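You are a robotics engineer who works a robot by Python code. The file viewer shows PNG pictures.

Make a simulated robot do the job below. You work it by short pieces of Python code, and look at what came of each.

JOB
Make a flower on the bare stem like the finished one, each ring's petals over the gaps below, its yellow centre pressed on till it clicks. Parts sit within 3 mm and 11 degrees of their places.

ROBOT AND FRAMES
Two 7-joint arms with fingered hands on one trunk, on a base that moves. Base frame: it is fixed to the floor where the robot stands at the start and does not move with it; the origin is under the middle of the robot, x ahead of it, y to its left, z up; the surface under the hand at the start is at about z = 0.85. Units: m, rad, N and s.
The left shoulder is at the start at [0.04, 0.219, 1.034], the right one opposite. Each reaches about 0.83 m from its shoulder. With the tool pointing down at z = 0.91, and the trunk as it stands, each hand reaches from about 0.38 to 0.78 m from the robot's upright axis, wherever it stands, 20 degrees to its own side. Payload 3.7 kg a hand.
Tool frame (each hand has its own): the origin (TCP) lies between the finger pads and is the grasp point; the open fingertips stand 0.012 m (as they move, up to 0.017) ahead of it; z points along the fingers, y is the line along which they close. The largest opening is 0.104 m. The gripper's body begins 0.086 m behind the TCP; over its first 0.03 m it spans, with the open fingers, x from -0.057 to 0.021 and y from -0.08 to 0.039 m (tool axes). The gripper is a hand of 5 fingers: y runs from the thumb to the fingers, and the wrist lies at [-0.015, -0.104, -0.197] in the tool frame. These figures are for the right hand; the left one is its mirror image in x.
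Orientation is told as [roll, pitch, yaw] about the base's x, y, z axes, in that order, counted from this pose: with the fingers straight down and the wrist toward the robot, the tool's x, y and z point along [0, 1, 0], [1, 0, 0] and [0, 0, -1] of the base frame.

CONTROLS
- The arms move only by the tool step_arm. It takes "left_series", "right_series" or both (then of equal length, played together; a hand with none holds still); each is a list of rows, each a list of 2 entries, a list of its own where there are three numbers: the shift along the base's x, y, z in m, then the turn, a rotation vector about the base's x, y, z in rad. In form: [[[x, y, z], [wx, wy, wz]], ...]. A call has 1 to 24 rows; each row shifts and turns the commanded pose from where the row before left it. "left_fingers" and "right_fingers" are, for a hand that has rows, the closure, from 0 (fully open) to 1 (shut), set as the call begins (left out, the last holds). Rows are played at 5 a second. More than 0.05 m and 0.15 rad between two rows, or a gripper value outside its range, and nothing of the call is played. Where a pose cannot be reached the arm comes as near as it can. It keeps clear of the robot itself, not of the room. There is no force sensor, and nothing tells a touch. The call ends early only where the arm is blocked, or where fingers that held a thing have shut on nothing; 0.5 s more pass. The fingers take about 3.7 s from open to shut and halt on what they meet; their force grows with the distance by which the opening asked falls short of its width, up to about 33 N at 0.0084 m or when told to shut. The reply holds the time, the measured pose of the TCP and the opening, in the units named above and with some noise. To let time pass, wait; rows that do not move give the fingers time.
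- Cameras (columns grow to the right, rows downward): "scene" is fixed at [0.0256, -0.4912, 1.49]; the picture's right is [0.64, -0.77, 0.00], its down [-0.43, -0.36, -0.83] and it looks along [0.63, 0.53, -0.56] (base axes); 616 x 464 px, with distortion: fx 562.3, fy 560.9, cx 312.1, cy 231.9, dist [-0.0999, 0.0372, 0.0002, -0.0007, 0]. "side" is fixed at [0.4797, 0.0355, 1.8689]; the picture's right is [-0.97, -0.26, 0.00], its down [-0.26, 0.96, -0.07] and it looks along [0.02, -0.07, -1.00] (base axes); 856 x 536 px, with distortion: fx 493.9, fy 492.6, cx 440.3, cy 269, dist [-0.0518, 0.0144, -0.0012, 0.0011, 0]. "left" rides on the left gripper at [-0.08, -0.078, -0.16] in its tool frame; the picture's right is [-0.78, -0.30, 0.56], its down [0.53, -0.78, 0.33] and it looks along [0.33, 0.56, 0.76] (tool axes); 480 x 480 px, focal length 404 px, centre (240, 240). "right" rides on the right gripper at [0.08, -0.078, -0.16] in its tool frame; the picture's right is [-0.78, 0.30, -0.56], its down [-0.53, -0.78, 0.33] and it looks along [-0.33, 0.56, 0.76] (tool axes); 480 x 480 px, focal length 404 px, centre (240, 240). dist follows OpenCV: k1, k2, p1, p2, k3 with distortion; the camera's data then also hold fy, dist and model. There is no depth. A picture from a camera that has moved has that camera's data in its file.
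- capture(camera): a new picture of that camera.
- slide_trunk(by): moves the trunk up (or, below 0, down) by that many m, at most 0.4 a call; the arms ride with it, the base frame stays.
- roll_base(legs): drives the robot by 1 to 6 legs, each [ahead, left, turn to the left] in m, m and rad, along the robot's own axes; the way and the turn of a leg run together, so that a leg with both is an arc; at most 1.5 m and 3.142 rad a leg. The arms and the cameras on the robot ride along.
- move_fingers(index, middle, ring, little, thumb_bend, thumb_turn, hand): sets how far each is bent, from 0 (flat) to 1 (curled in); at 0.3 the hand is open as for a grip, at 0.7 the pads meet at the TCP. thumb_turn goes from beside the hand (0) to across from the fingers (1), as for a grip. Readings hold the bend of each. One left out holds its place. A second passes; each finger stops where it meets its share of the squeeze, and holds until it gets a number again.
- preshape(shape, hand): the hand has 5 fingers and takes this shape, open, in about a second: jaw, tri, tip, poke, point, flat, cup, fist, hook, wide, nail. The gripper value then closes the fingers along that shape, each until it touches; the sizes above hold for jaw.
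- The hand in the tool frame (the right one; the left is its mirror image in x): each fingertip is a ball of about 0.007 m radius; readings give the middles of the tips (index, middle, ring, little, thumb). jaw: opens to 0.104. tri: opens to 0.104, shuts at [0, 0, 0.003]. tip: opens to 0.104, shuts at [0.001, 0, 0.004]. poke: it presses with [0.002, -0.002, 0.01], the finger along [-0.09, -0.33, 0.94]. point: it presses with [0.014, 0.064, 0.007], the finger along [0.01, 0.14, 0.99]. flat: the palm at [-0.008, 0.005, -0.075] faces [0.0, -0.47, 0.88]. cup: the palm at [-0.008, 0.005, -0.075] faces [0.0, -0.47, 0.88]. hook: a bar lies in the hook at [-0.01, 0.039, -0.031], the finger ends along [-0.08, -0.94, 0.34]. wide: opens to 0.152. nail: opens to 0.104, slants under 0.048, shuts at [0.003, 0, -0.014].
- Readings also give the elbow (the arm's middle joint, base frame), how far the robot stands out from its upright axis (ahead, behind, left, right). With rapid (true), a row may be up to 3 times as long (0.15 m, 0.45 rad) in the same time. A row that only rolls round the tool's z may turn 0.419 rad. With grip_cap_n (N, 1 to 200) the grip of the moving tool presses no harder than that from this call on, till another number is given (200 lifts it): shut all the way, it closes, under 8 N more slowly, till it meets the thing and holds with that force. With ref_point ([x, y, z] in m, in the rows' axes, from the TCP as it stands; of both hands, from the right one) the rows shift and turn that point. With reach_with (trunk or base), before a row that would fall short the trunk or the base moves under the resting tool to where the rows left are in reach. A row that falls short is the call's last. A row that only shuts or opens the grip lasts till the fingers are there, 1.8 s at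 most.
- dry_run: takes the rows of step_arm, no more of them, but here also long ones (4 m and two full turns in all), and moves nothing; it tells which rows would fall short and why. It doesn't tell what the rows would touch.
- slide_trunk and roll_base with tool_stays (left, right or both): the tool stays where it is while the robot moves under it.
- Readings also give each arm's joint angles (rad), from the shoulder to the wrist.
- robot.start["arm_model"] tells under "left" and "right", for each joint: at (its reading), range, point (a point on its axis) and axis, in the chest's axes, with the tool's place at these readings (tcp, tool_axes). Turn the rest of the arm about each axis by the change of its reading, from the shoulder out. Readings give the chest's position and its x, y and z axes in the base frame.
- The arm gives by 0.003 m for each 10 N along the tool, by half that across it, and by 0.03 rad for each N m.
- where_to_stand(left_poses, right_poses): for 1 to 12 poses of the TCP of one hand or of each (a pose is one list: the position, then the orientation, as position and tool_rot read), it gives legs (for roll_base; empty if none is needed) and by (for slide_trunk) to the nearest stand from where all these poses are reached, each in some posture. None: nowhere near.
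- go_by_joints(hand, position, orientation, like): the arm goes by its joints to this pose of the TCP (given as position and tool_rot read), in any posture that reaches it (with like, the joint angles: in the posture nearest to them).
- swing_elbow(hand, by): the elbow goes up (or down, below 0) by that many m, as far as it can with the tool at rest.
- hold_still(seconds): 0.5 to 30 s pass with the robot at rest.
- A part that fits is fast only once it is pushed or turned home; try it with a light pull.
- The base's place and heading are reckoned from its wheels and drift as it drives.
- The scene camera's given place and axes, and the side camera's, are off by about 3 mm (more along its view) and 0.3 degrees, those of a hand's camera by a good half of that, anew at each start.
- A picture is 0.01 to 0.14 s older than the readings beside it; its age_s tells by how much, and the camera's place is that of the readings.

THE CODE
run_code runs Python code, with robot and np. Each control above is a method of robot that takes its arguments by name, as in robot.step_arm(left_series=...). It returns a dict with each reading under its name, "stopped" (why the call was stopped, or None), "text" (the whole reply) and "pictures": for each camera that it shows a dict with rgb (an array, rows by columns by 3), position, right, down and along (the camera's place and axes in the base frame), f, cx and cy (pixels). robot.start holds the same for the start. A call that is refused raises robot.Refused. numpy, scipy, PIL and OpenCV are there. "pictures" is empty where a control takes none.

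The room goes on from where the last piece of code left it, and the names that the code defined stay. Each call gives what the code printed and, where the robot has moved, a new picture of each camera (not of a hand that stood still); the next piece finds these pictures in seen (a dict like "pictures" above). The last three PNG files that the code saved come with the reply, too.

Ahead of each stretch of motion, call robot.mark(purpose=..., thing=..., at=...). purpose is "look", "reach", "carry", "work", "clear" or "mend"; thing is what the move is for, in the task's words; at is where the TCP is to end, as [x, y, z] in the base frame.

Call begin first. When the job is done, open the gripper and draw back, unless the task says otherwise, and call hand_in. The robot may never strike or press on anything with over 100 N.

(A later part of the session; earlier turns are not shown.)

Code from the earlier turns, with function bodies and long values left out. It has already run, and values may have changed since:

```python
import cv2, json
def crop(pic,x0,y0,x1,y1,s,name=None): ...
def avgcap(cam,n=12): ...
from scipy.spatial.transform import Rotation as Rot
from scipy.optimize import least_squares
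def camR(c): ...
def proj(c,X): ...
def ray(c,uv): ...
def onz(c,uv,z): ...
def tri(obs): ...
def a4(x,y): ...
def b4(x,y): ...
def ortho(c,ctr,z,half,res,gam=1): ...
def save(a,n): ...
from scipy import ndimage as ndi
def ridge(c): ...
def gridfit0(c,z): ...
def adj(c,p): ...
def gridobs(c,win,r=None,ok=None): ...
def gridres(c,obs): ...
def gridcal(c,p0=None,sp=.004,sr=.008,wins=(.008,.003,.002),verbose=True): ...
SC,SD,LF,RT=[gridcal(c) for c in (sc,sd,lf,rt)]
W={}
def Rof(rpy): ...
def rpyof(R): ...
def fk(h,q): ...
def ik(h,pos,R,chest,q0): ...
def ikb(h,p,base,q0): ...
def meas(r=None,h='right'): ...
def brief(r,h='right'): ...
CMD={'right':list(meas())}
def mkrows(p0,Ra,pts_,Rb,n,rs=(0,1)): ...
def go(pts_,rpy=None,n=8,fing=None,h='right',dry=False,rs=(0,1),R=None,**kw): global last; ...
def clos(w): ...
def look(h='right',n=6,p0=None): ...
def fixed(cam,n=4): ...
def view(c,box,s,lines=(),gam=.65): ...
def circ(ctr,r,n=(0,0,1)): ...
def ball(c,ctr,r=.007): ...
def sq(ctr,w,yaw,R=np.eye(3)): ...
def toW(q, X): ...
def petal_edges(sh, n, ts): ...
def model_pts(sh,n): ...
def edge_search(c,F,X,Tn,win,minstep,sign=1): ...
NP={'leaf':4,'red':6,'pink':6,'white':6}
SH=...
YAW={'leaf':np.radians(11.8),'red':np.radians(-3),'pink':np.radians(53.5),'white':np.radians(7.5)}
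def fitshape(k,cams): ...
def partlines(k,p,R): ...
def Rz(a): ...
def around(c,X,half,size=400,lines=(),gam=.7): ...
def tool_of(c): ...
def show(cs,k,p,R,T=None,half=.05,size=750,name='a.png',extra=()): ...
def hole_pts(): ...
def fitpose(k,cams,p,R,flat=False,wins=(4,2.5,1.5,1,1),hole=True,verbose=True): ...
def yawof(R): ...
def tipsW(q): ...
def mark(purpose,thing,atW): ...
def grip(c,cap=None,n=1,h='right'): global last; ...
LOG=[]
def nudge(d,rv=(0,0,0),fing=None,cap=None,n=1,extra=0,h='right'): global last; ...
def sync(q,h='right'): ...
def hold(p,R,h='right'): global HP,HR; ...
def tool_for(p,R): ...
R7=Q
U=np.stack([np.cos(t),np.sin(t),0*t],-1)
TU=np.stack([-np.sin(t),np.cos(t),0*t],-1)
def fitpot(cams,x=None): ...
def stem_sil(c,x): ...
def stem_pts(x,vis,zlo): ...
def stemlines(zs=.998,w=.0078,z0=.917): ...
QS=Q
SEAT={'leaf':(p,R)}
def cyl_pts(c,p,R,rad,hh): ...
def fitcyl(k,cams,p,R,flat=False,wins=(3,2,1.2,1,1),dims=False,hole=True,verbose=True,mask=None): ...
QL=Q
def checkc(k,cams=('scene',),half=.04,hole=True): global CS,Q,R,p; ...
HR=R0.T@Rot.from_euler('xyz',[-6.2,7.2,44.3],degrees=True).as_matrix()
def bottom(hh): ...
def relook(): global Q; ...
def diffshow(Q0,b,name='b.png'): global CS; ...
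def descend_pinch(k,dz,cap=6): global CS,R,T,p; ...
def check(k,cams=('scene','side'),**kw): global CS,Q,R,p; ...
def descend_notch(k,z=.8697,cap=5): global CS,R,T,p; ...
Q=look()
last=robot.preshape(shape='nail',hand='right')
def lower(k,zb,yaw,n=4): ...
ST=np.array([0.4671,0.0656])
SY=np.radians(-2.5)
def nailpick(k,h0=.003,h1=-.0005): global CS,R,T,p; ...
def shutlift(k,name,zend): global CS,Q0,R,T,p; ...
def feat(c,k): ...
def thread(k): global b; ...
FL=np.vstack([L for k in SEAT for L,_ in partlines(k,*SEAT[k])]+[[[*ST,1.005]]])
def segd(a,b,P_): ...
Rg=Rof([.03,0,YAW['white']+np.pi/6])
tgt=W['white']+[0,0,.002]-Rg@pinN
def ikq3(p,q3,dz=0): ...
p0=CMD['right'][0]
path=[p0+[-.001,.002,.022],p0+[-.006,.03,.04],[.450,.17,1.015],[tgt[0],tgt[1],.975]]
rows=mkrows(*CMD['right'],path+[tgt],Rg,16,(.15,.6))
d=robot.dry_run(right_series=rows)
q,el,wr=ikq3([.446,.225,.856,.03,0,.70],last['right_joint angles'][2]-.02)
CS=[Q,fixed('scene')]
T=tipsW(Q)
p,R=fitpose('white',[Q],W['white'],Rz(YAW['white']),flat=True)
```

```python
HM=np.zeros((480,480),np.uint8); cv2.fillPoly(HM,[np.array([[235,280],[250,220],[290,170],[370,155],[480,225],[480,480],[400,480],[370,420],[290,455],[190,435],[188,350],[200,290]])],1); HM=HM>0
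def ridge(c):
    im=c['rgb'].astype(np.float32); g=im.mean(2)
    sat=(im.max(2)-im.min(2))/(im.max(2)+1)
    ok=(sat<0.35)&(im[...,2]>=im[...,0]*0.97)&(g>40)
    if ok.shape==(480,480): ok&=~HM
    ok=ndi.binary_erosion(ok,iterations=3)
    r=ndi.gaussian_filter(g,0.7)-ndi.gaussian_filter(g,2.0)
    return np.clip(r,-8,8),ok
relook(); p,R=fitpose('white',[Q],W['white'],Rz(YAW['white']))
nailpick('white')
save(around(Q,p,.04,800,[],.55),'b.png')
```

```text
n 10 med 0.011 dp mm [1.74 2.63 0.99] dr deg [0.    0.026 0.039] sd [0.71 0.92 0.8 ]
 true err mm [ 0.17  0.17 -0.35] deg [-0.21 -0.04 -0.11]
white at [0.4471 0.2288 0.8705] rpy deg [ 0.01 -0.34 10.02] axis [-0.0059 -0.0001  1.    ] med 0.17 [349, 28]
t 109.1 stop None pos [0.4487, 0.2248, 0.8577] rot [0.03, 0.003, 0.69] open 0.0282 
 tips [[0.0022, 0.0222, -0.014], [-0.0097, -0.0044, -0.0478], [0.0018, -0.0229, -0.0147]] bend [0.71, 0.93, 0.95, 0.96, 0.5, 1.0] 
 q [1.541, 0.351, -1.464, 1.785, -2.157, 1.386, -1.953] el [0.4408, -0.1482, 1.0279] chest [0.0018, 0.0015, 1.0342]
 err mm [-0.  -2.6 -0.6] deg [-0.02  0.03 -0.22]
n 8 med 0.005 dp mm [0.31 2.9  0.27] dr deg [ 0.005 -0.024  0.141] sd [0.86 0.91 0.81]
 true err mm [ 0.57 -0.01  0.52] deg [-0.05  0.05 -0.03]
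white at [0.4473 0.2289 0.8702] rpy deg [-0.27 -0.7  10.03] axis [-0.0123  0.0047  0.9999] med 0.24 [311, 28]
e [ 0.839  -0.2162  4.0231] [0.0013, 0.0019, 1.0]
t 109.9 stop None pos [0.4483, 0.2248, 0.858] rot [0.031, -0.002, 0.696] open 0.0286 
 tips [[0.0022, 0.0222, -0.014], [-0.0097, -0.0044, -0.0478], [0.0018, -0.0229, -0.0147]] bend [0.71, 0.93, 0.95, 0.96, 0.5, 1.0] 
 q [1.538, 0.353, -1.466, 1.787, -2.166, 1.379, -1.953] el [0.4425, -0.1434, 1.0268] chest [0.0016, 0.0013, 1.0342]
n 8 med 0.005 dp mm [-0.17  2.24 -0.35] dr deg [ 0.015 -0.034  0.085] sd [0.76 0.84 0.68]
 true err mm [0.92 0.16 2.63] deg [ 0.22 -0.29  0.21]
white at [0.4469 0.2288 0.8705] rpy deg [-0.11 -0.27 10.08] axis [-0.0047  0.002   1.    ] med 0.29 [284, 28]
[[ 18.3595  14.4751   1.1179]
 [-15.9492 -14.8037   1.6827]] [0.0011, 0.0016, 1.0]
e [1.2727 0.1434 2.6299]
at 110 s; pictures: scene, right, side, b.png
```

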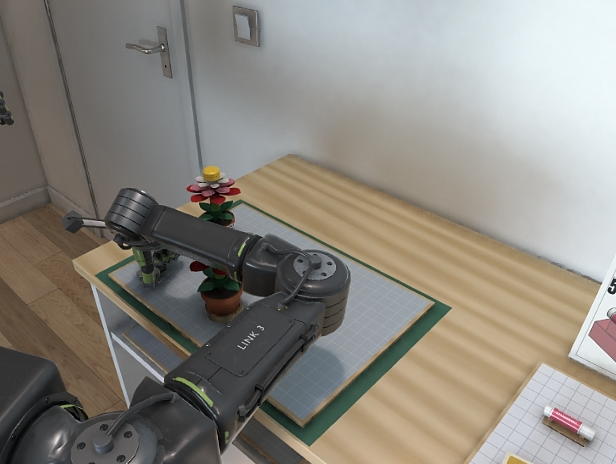

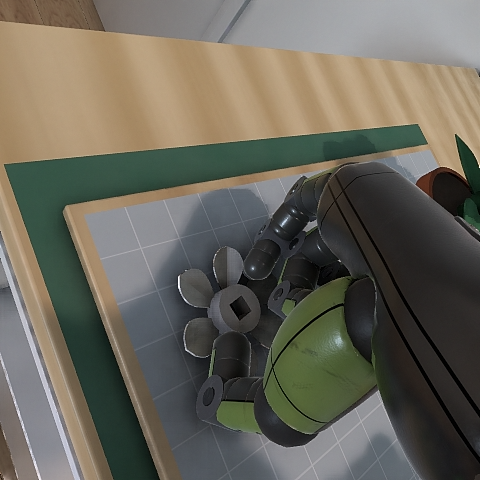

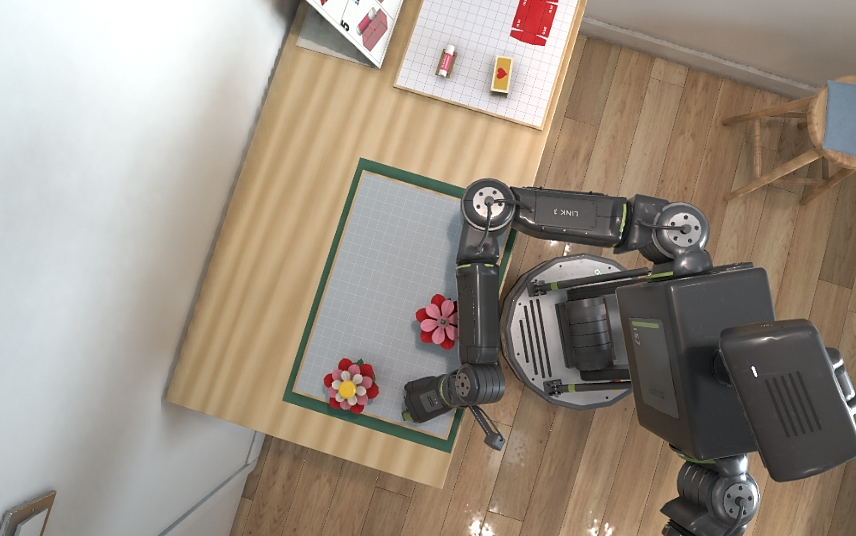

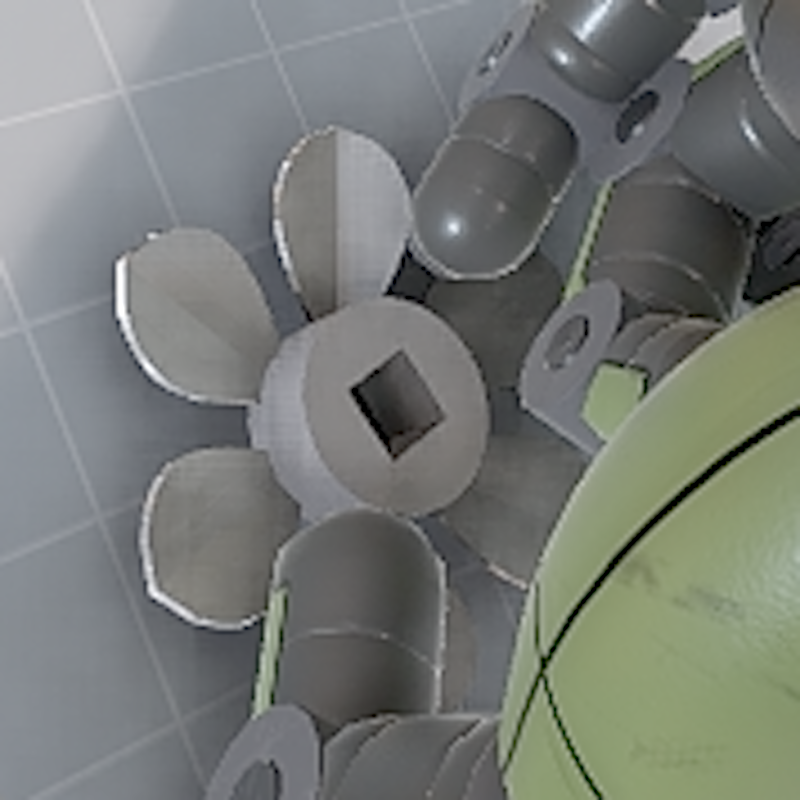

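```python
CS=[fixed('scene'),fixed('side')]
for k in ('red','pink'): fitpose(k,CS,*SEAT[k],hole=False,wins=(1.5,1,1))
shutlift('white','white petal ring',.987)
```

```text
red at [0.4674 0.0658 0.9752] rpy deg [-0.66  2.13 -2.59] axis [0.0372 0.0116 0.9992] med 0.11 [124, 144]
pink at [0.4669 0.0656 0.9872] rpy deg [ 0.03 -1.04 87.4 ] axis [-0.0181 -0.0006  0.9998] med 0.08 [7, 391]
t 111.9 stop None pos [0.4462, 0.2259, 0.8558] rot [0.031, -0.001, 0.697] open 0.0172 
 tips [[0.0035, 0.0149, -0.0137], [-0.0078, -0.0032, -0.0571], [0.0034, -0.0163, -0.0152]] bend [0.73, 1.0, 1.0, 1.0, 0.5, 1.0] 
 q [1.536, 0.351, -1.468, 1.787, -2.166, 1.379, -1.953] el [0.4392, -0.1454, 1.0243] chest [0.0012, 0.0011, 1.0342]
n 8 med 0.006 dp mm [0.46 0.94 0.24] dr deg [ 0.172  0.024 -0.022] sd [0.75 0.84 0.68]
 true err mm [-1.09  0.31 -0.73] deg [-0.03  0.12  0.1 ]
white at [0.4468 0.2303 0.8693] rpy deg [ 1.28  0.07 11.33] axis [ 0.0013 -0.0224  0.9997] med 0.23 [270, 28]
 in hand [  3.05   0.33 -12.78] [ -0.28  -0.98 -28.7 ]
[[ 10.8819   9.6913   0.9452]
 [-12.911  -10.4937   2.4157]]
t 112.8 stop None pos [0.4485, 0.2255, 0.8695] rot [0.028, 0.0, 0.697] open 0.0171 
 tips [[0.0035, 0.0149, -0.0137], [-0.0078, -0.0032, -0.0571], [0.0019, -0.017, -0.0151]] bend [0.73, 1.0, 1.0, 1.0, 0.5, 1.0] 
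 q [1.56, 0.347, -1.452, 1.78, -2.138, 1.396, -1.963] el [0.441, -0.1437, 1.0329] chest [0.0017, 0.0015, 1.0342]
 err mm [ 0.2 -2.5 -2.9] deg [-0.14 -0.05 -0.11]
n 9 med 0.006 dp mm [0.65 2.1  0.38] dr deg [0.072 0.002 0.061] sd [0.91 0.67 0.94]
 true err mm [ 0.77  0.51 -2.39] deg [-0.06 -0.03 -0.05]
white at [0.4474 0.2305 0.8823] rpy deg [ 0.63  0.4  12.6 ] axis [ 0.0069 -0.0109  0.9999] med 0.26 [257, 25]
 in hand [  2.92   0.01 -12.15] [ -0.81  -0.49 -27.39]
white at [0.4484 0.2304 0.8807] rpy deg [ 0.99 -0.43 12.71] axis [-0.0076 -0.0172  0.9998] med 0.31 [257, 24, 136, 54]
 in hand [  2.19   0.73 -10.61] [ -0.64  -1.38 -27.26]
 bottom - stem mm [-18.6  165.04] z bottom 0.8687 yaw diff 15.21
at 113 s; pictures: scene, right, side, a.png, b.png
```

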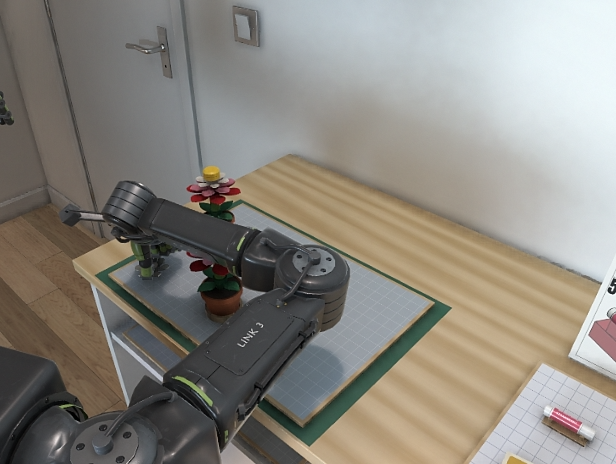

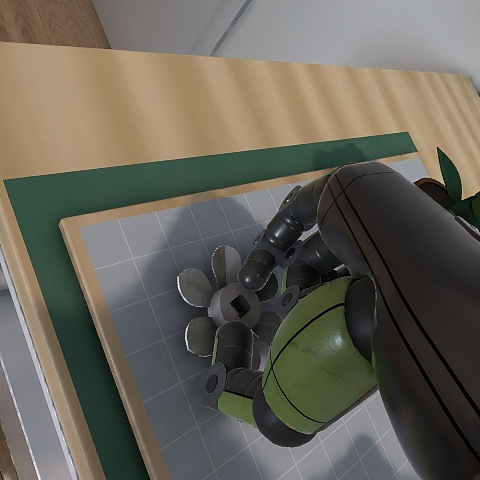

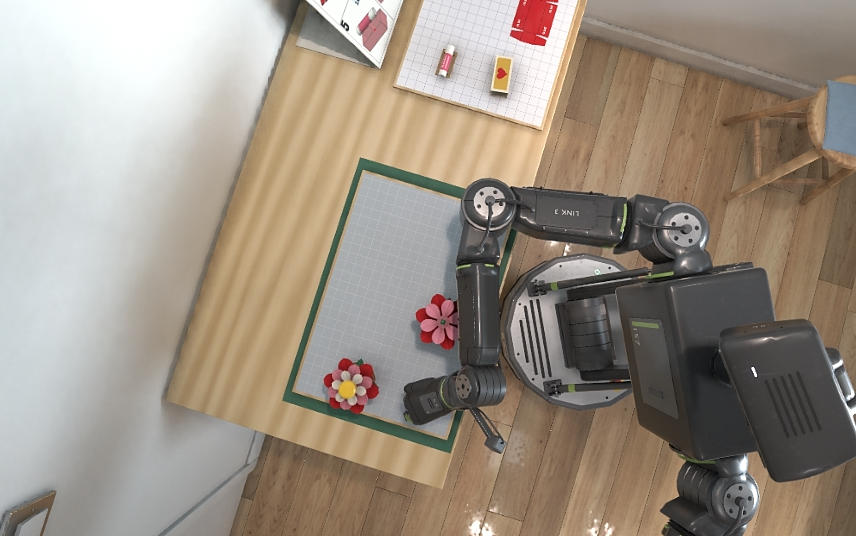

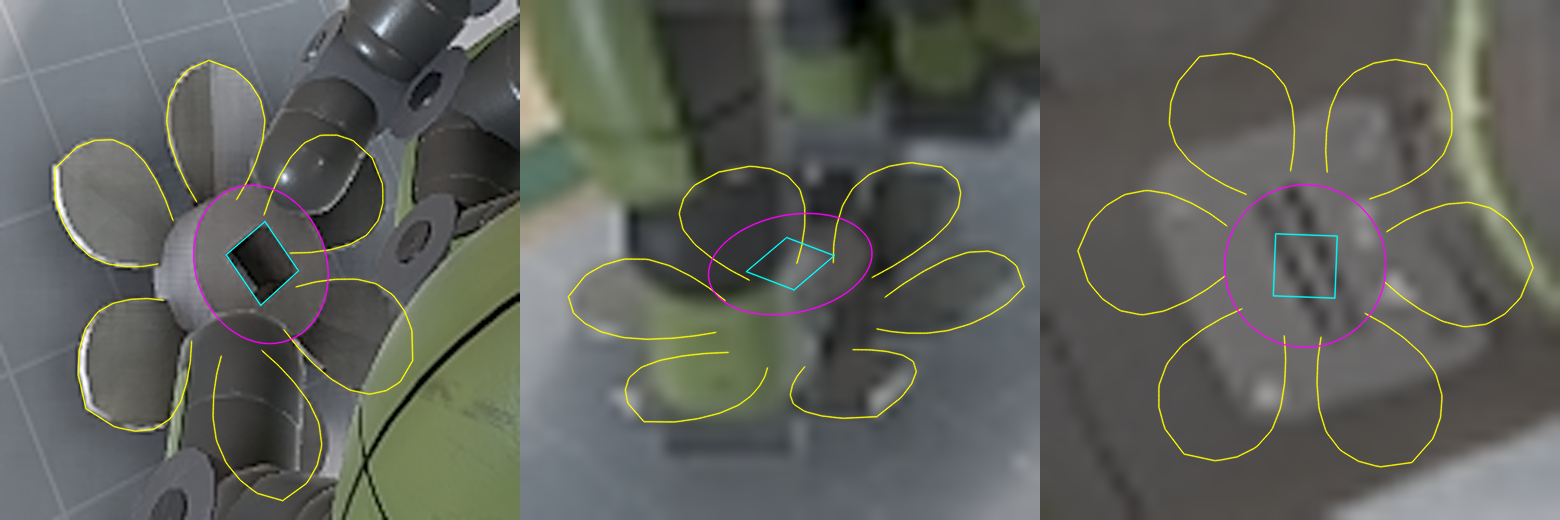

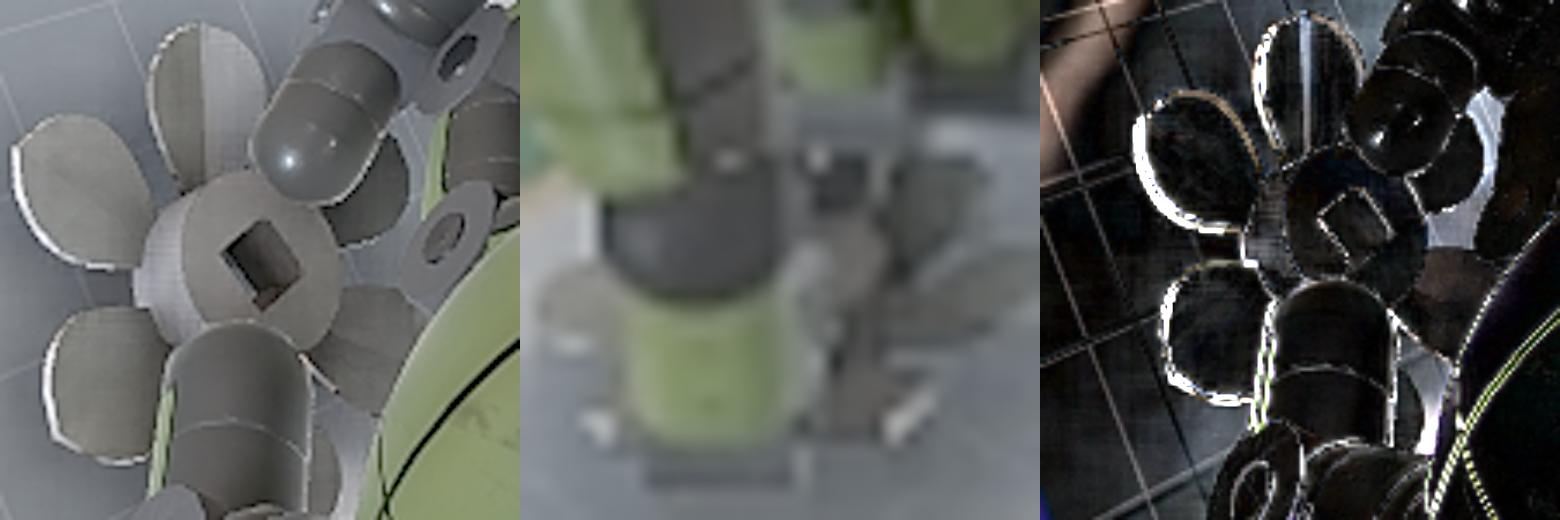

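```python
HP=np.array([2.8,.2,-12.0])*1e-3
tp,tR=tool_for([*ST,1.027],Rz(SY)); p0=CMD['right'][0]
path=[p0+[0,0,.05],[.450,.21,.985],[.457,.15,1.02],tp+[-.001,.008,.006],tp]
go(path,R=tR,n=18,rs=(.3,.85))
check('white',cams=('scene',))
```

```text
t 116.8 stop None pos [0.4678, 0.0574, 1.0138] rot [0.02, 0.017, 0.431] open 0.017 
 tips [[0.0035, 0.0149, -0.0137], [-0.0078, -0.0032, -0.0571], [0.0024, -0.0178, -0.0146]] bend [0.73, 1.0, 1.0, 1.0, 0.5, 1.0] 
 q [1.817, 0.735, -1.23, 2.009, -1.789, 1.731, -1.939] el [0.4216, -0.2695, 1.101] chest [0.0012, 0.0016, 1.034]
 err mm [-0.  -5.7 -1.1] deg [-0.07  0.01 -0.08]
n 186 med 0.016 dp mm [1.48 3.62 0.98] dr deg [-0.06  -0.017 -0.061] sd [0.12 0.12 0.1 ]
 true err mm [ 0.28 -2.01 -1.36] deg [-0.11 -0.07  0.1 ]
white at [0.4658 0.0638 1.0269] rpy deg [-1.16 -2.3  -3.86] axis [-0.04    0.0203  0.999 ] med 0.29 [248, 20]
 in hand [  3.67  -1.12 -13.19] [ -1.51  -3.68 -28.7 ]
white at [0.4657 0.0639 1.0272] rpy deg [-1.84 -2.09 -4.12] axis [-0.0365  0.032   0.9988] med 0.4 [246, 22, 137]
 in hand [  3.79  -1.26 -13.53] [ -2.18  -3.54 -28.96]
 bottom - stem mm [-1.  -2.1] z bottom 1.0152 yaw diff -1.65
at 117 s; pictures: scene, right, side, a.png
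```

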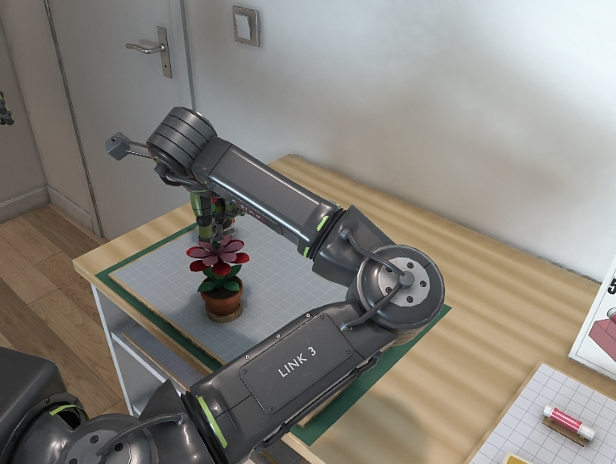

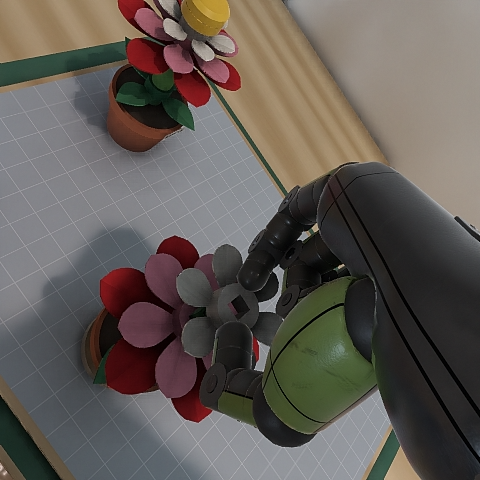

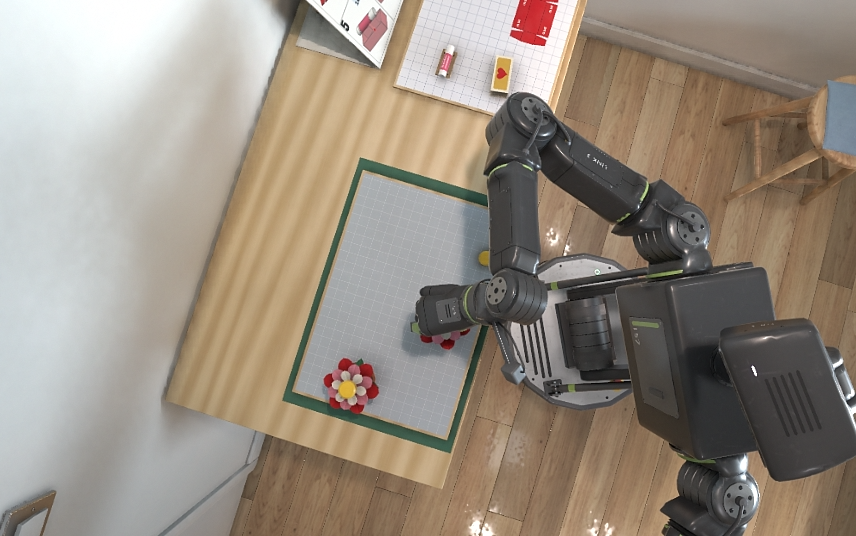

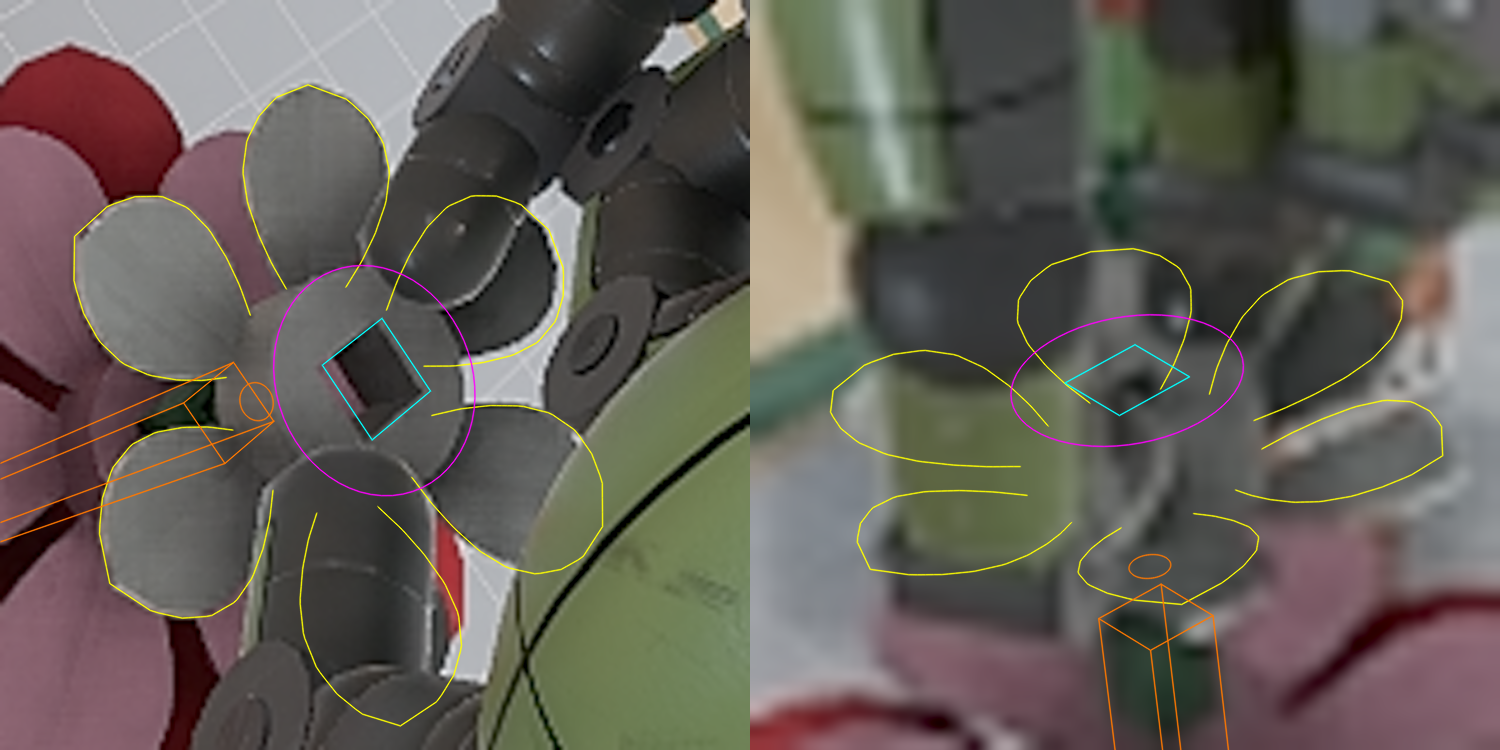

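```python
def edge_rgb(c,X,Tn,win,minstep):
    F=np.sqrt(np.clip(c['rgb'].astype(np.float32),0,None))*16
    uv=proj(c,X); t=proj(c,X+Tn/np.linalg.norm(Tn,axis=1,keepdims=True)*1e-4)-uv; t/=np.linalg.norm(t,axis=1,keepdims=True)
    nrm=np.stack([-t[:,1],t[:,0]],-1); o=np.arange(-win-1.5,win+1.51,.25); Qq=uv[:,None]+nrm[:,None]*o[None,:,None]-.5; g=0
    for ch in range(3):
        pr=sum(ndi.map_coordinates(F[...,ch],[Qq[...,1]+d*t[:,1:2],Qq[...,0]+d*t[:,0:1]],order=1,mode='nearest') for d in(-.7,0,.7))/3
        g=g+(ndi.gaussian_filter1d(pr,2.4,axis=1,order=1)*4)**2
    g=np.sqrt(g/3); g[:,:5]=0; g[:,-5:]=0
    k=g.argmax(1); i=np.arange(len(k)); kk=np.clip(k,1,len(o)-2)
    d=0.5*(g[i,kk-1]-g[i,kk+1])/(g[i,kk-1]-2*g[i,kk]+g[i,kk+1]-1e-9); H,Wd=F.shape[:2]
    ok=(g[i,k]>minstep)&(k>5)&(k<len(o)-6)&(uv.min(1)>3)&(uv[:,0]<Wd-3)&(uv[:,1]<H-3)
    if 'mask' in c: ok&=~c['mask'][np.clip(uv[:,1].astype(int),0,H-1),np.clip(uv[:,0].astype(int),0,Wd-1)]
    return uv+nrm*(o[kk]+.25*d)[:,None],nrm,ok
NM=np.zeros((480,480),np.uint8)
cv2.fillPoly(NM,[np.array([[237,272],[241,287],[250,293],[262,291],[273,272],[290,250],[260,225]]),np.array([[213,335],[222,320],[238,317],[253,328],[256,380],[256,420],[198,400],[200,370],[210,360]]),np.array([[276,298],[285,282],[330,260],[380,280],[380,440],[260,440],[260,375],[270,335],[281,315]])],1); NM=NM>0
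HT={'white':-.001,'pink':-.0005,'red':-.0005,'leaf':0}
def fit2(k,cams,p,R,wins=(2,1.5,1,1),fit_ht=False,flat=False):
    X0,T0=model_pts(SH[k],NP[k]); XH,TH=hole_pts(); XH=np.vstack([XH,XH,U[::2]*.011]); TH=np.vstack([TH,TH,TU[::2]]); x=np.zeros(7)
    def pose(x): return p+x[:3],Rot.from_rotvec(x[3:6]).as_matrix()@R
    def XX(x):
        pp,RR=pose(x); return np.vstack([X0,XH+[0,0,HT[k]+x[6]]])@RR.T+pp
    pri=np.r_[[.01,.01,1e-5,1e-4,1e-4,.3] if flat else [.005,.005,.005,.2,.2,.3],.002 if fit_ht else 1e-6]
    for win in wins:
        pp,RR=pose(x); ob=[]
        for c in cams:
            sc_=c['f']/np.linalg.norm(pp-c['position'])*1e-3; e,nr,ok=edge_rgb(c,XX(x),np.vstack([T0,TH])@RR.T,max(1,win*min(sc_,1.5)),3)
            cp=RR.T@(c['position']-pp); hit=X0+(cp-X0)*((0-X0[:,2])/(cp[2]-X0[:,2]))[:,None]; ok[:len(X0)]&=np.linalg.norm(hit[:,:2],axis=1)>.012
            ob.append((c,e,nr,ok))
        s=least_squares(lambda x:np.r_[np.concatenate([((proj(c,XX(x))-e)*nr).sum(1)[ok] for c,e,nr,ok in ob])/(.25*win),x/pri],x,loss='cauchy',x_scale=[.001]*3+[.02]*3+[.001]); x=s.x
        if flat: x[2:5]=0
        if not fit_ht: x[6]=0
    pp,RR=pose(x); HT[k]+=x[6]
    print(k,'at',pp,'yaw',np.degrees(yawof(RR)).round(2),'axis',RR[:,2],'ht',round(HT[k]*1e3,2),'med',(np.median(abs(s.fun))*.25).round(2),[int(o[3].sum()) for o in ob]); return pp,RR
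fit2('white',[QL,QS,R7,LF,SC],W['white'],Rz(YAW['white']),fit_ht=True,flat=True)
Q['mask']=NM
p,R=fit2('white',[Q],CMD['right'][0]+CMD['right'][1]@[.0028,.0002,-.012],Rz(SY)); hold(p,R)
b=bottom(.012); print((b[:2]-ST)*1e3,b[2])
show(CS,'white',p,R,half=.036,extra=stemlines())
```

```text
white at [0.4476 0.2286 0.87  ] yaw 10.01 axis [0. 0. 1.] ht -0.82 med 0.12 [521, 525, 531, 227, 485]
white at [0.4664 0.0636 1.0256] yaw -3.04 axis [-0.0514 -0.0255  0.9984] ht -0.82 med 0.19 [333]
 in hand [  3.23  -0.69 -11.97] [  1.09  -4.17 -27.91]
[-0.1147 -1.663 ] 1.0136405644370152
at 117 s; pictures: a.png
```

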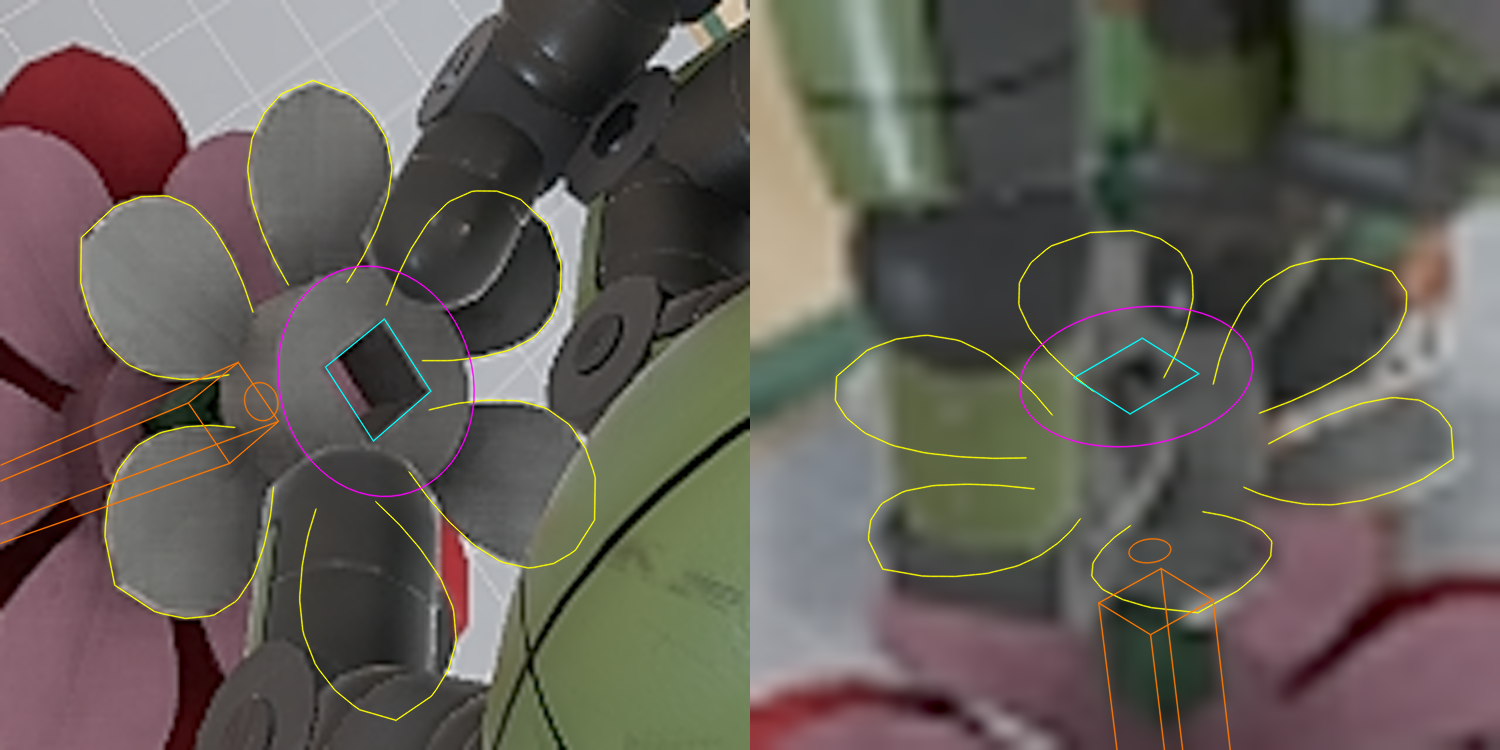

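```python
def scenemask(c,q):
    m=np.zeros(c['rgb'].shape[:2],np.uint8); tp_,tR_=tool_of(q)
    for a,b_,r_ in (([.002,-.018,-.015],[.001,-.036,-.021],.009),([.001,-.036,-.021],[0,-.04,-.08],.011),([.003,.015,-.014],[.006,.04,-.035],.008)):
        for t_ in np.linspace(0,1,10):
            X=tp_+tR_@(np.array(a)*(1-t_)+np.array(b_)*t_); cv2.fillPoly(m,[proj(c,ball(c,X,r_)).astype(np.int32)],1)
    return m>0
def check2(k,new=True):
    global CS,p,R,b
    if new: relook(); CS=[Q,fixed('scene')]
    Q['mask']=NM; CS[1]['mask']=scenemask(CS[1],Q)
    p,R=fit2(k,[Q],CMD['right'][0]+CMD['right'][1]@HP,CMD['right'][1]@HR); hold(p,R)
    p,R=fit2(k,CS,p,R); hold(p,R); b=bottom(.012); print('off',(b[:2]-ST)*1e3,b[2],'yaw diff',np.degrees(yawof(R)-SY))
    show(CS,k,p,R,half=.036,extra=stemlines())
check2('white',False)
tp,tR=tool_for([*ST,1.003+.012],Rz(SY)); p0=CMD['right'][0]
go([[tp[0],tp[1],p0[2]+(tp[2]-p0[2])*.4],tp],R=tR,n=4,rs=(0,.5)); check2('white')
save(around(Q,p,.016,800,[],.45),'b.png')
```

```text
white at [0.4664 0.0636 1.0256] yaw -3.04 axis [-0.0514 -0.0255  0.9984] ht -0.82 med 0.19 [333]
 in hand [  3.23  -0.69 -11.97] [  1.09  -4.17 -27.91]
white at [0.4665 0.0636 1.0253] yaw -3.09 axis [-0.0533 -0.0236  0.9983] ht -0.82 med 0.24 [333, 210]
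 in hand [  3.09  -0.56 -11.67] [  0.99  -4.29 -27.97]
off [ 0.0833 -1.7495] 1.0133387583373958 yaw diff -0.5915542870264286
t 118.0 stop None pos [0.4667, 0.0608, 1.0033] rot [0.021, 0.074, 0.442] open 0.017 
 tips [[0.0035, 0.0149, -0.0137], [-0.0078, -0.0032, -0.0571], [0.0024, -0.0178, -0.0146]] bend [0.73, 1.0, 1.0, 1.0, 0.5, 1.0] 
 q [1.799, 0.717, -1.237, 1.967, -1.759, 1.73, -1.965] el [0.4259, -0.2643, 1.0989] chest [0.0012, 0.0018, 1.034]
 err mm [-1.3 -2.1  0. ] deg [ 0.07  0.02 -0.15]
n 201 med 0.016 dp mm [0.24 2.59 1.59] dr deg [-0.051 -0.013 -0.036] sd [0.11 0.1  0.09]
 true err mm [0.85 1.47 1.22] deg [ 0.05  0.04 -0.08]
white at [0.4677 0.0671 1.0166] yaw -2.64 axis [ 0.0047 -0.0037  1.    ] ht -0.82 med 0.17 [332]
 in hand [  3.27  -0.78 -12.06] [  1.15  -4.06 -28.03]
white at [0.468 0.067 1.016] yaw -2.6 axis [-0.0008 -0.0081  1.    ] ht -0.82 med 0.23 [331, 174]
 in hand [  3.01  -0.55 -11.49] [  1.41  -4.36 -27.99]
off [0.8959 1.4838] 1.0040448536973734 yaw diff -0.09823531798358827
at 118 s; pictures: scene, right, side, a.png, b.png
```

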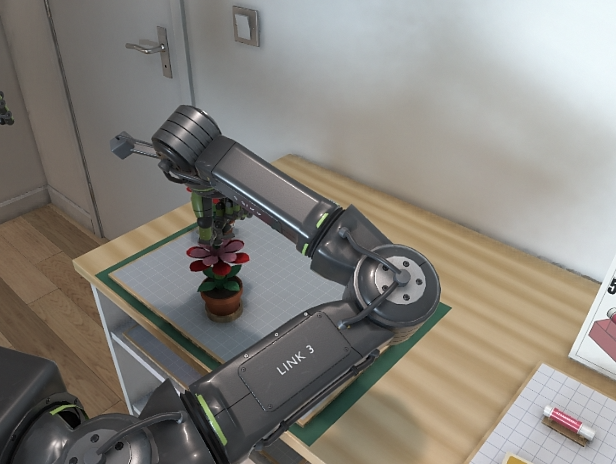

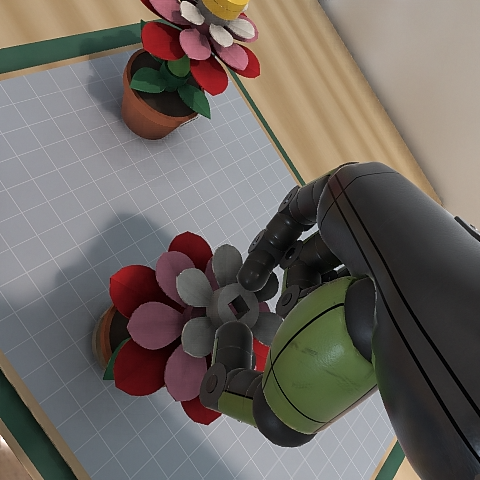

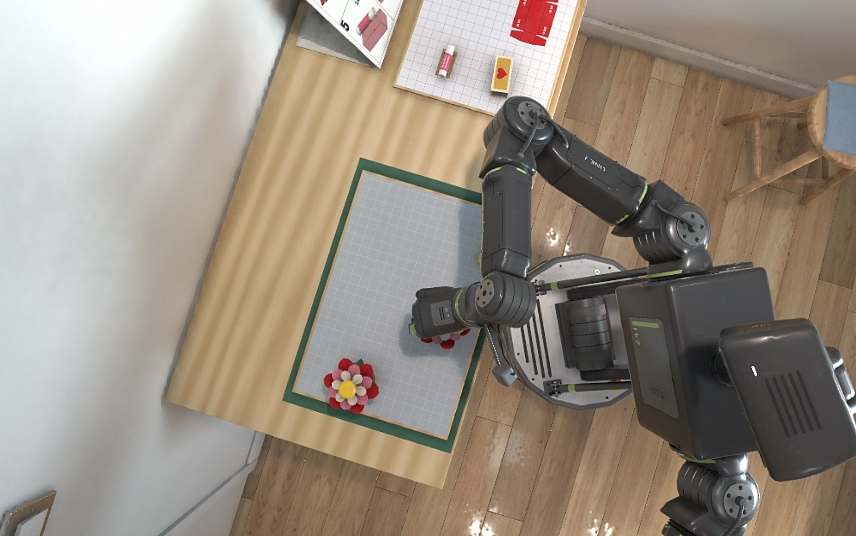

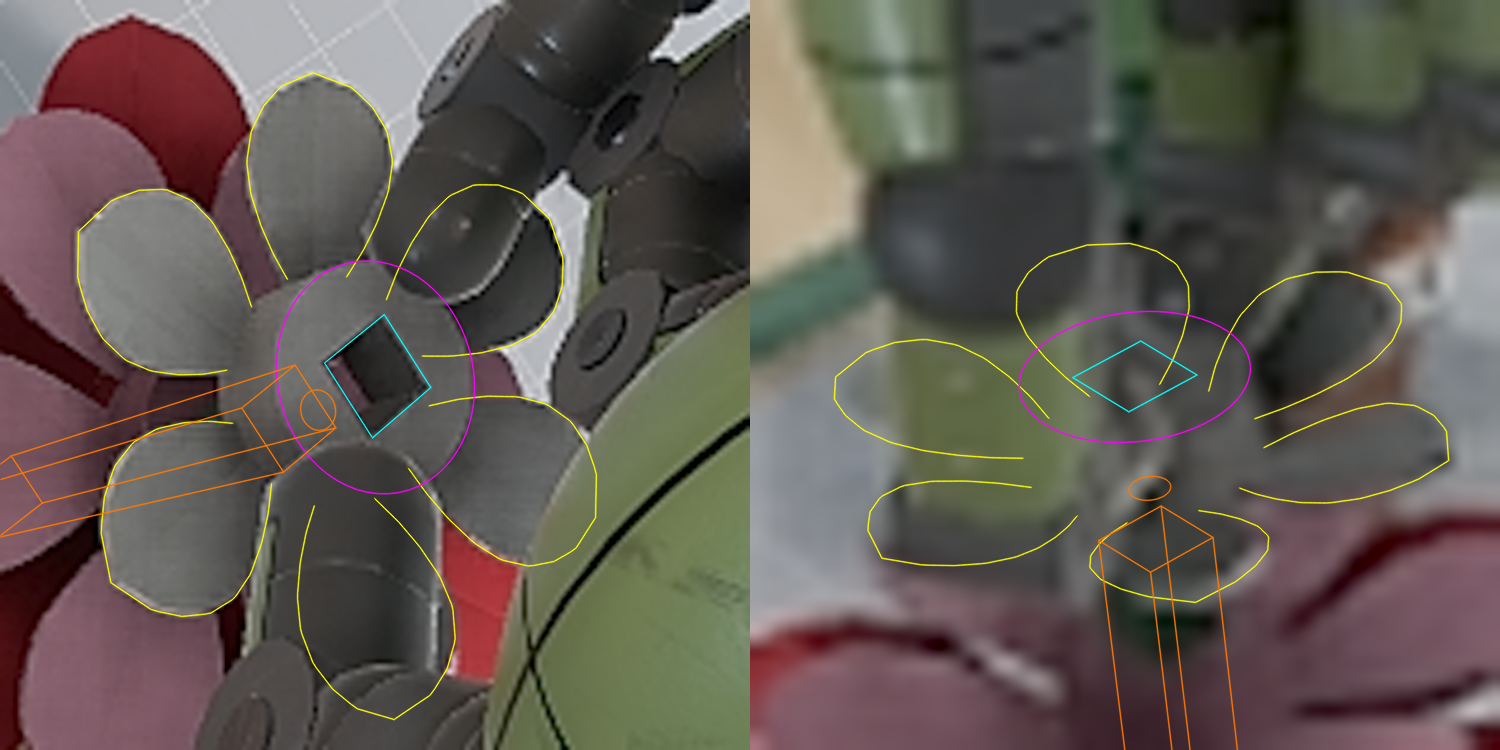

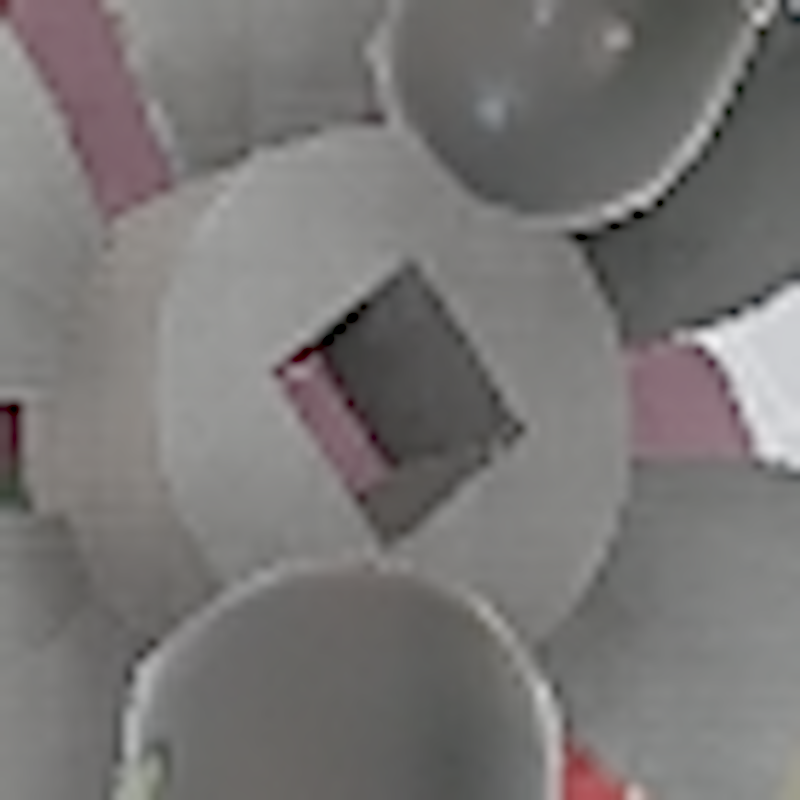

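```python
cum=np.zeros(3)
for l in LOG:
    cum=cum+l[3]
    if l[5]['stopped']: cum=np.zeros(3)
    if l[0]>60: print(l[0],l[1].round(3),(cum*1e3).round(1))
```

```text
60.6 [ 0.511 -0.102  0.87 ] [ 0.8 -0.5  0.6]
61.6 [ 0.511 -0.103  0.884] [0. 0. 0.]
61.6 [ 0.511 -0.103  0.884] [0. 0. 0.]
64.2 [ 0.511 -0.101  0.879] [-0.1  1.5 -0.5]
67.6 [ 0.501 -0.11   0.882] [ 0.2  0.3 -0.6]
69.0 [ 0.501 -0.109  0.858] [-0.2 -0.5  0.6]
69.6 [ 0.501 -0.108  0.857] [-0.1 -0.3  1.9]
71.8 [ 0.501 -0.107  0.856] [-0.9  0.5  1.4]
72.8 [ 0.502 -0.108  0.871] [ 0.4 -0.4  0.5]
76.8 [0.467 0.065 1.013] [-0.1  0.  -0.7]
78.2 [0.467 0.066 1.001] [ 0.   0.5 -0.3]
79.5 [0.467 0.066 0.991] [-0.2  1.   0.6]
81.1 [0.467 0.065 0.969] [-0.3  1.  -0.2]
82.4 [0.467 0.065 0.969] [-0.3  1.2 -0.1]
85.9 [ 0.636 -0.075  0.874] [0.8 0.6 0.3]
87.2 [ 0.634 -0.075  0.858] [ 0.3 -0.1 -0.3]
87.8 [ 0.635 -0.074  0.857] [0.6 0.  1.7]
90.2 [ 0.634 -0.074  0.856] [-0.1 -0.6  1.2]
91.2 [ 0.634 -0.074  0.87 ] [-0.3  0.1 -1.2]
95.3 [0.469 0.063 1.014] [-0.3 -0.9 -1.5]
96.4 [0.469 0.065 1.003] [ 0.1 -0.  -1.7]
97.1 [0.468 0.063 1.   ] [-0.5 -0.9 -1.1]
97.6 [0.468 0.065 1.   ] [-0.9 -0.2 -0.3]
98.7 [0.469 0.064 0.994] [-0.5 -0.3 -0.1]
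99.7 [0.469 0.064 0.988] [-0.1 -0.7 -1.1]
101.0 [0.469 0.064 0.978] [-0.6 -0.5 -1.2]
102.3 [0.468 0.065 0.978] [-0.9 -0.1 -1.3]
105.7 [0.449 0.225 0.976] [-0.4 -2.3  0.1]
107.8 [0.447 0.229 0.873] [-2.2 -1.1 -0.7]
107.8 [0.447 0.229 0.872] [-2.1 -0.9 -1.1]
109.1 [0.449 0.227 0.859] [-1.5 -0.9 -0.5]
109.9 [0.449 0.228 0.857] [-0.6 -0.7  2.1]
111.9 [0.448 0.228 0.856] [-1.7 -0.4  1.4]
112.8 [0.449 0.229 0.87 ] [-0.9  0.1 -1. ]
116.8 [0.468 0.061 1.014] [-0.6 -1.9 -2.4]
118.0 [0.469 0.064 1.004] [ 0.2 -0.5 -1.2]
at 118 s; pictures: none, as the robot has not moved
```

```python
def cumerr():
    c=np.zeros(3)
    for l in LOG:
        c=c+l[3]
        if l[5]['stopped']: c=np.zeros(3)
    return c
MU=np.array([-.5,-.6,-1.0])*1e-3
def drift(g=.7): return g*(MU-cumerr())
HP=np.array([3.12,-.64,-11.75])*1e-3; b=bottom(.012)
p0=CMD['right'][0]; d=np.r_[ST-b[:2],0]-drift()*[1,1,0]
go([p0+d+[0,0,-.0012],p0+d+[0,0,.9998-b[2]]],n=3); relook(); b=bottom(.012); print('off',(b[:2]-ST)*1e3,b[2],cumerr()*1e3)
if np.abs(b[:2]-ST).max()<.0013:
    p0=CMD['right'][0]; d=np.r_[ST-b[:2],0]-drift()*[1,1,0]
    go([p0+d+[0,0,-.0012],p0+d+[0,0,.9925-b[2]]],n=5)
check2('white'); save(around(Q,p,.016,800,[],.45),'b.png')
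```

```text
t 118.9 stop None pos [0.4672, 0.0591, 0.9993] rot [0.021, 0.074, 0.442] open 0.017 
 tips [[0.0035, 0.0149, -0.0137], [-0.0078, -0.0032, -0.0571], [0.0024, -0.0178, -0.0146]] bend [0.73, 1.0, 1.0, 1.0, 0.5, 1.0] 
 q [1.789, 0.73, -1.239, 1.977, -1.766, 1.723, -1.965] el [0.4244, -0.2697, 1.0987] chest [0.0012, 0.0017, 1.034]
 err mm [-1.4 -3.8 -0.7] deg [ 0.02 -0.03 -0.07]
n 200 med 0.018 dp mm [ 1.46  3.25 -0.25] dr deg [-0.067 -0.036  0.072] sd [0.11 0.1  0.09]
 true err mm [ 1.03 -0.85  0.03] deg [ 0.02  0.02 -0.01]
off [ 1.5323 -0.7585] 0.9998291261316422 [ 1.2447 -1.3176 -1.1438]
n 200 med 0.02 dp mm [ 1.45  3.25 -0.26] dr deg [-0.067 -0.037  0.072] sd [0.11 0.1  0.09]
 true err mm [-0. -0. -0.] deg [ 0. -0.  0.]
white at [0.4684 0.0648 1.0123] yaw -2.66 axis [ 0.0089 -0.0091  0.9999] ht -0.82 med 0.18 [330]
 in hand [  3.33  -0.86 -12.2 ] [  1.43  -3.82 -28.02]
white at [0.4688 0.0646 1.0115] yaw -2.57 axis [ 0.0017 -0.0112  0.9999] ht -0.82 med 0.2 [327, 166]
 in hand [  2.95  -0.5  -11.41] [  1.56  -4.23 -27.94]
off [ 1.6782 -0.8251] 0.9994750520469338 yaw diff -0.07494410665317768
at 119 s; pictures: scene, right, side, a.png, b.png
```

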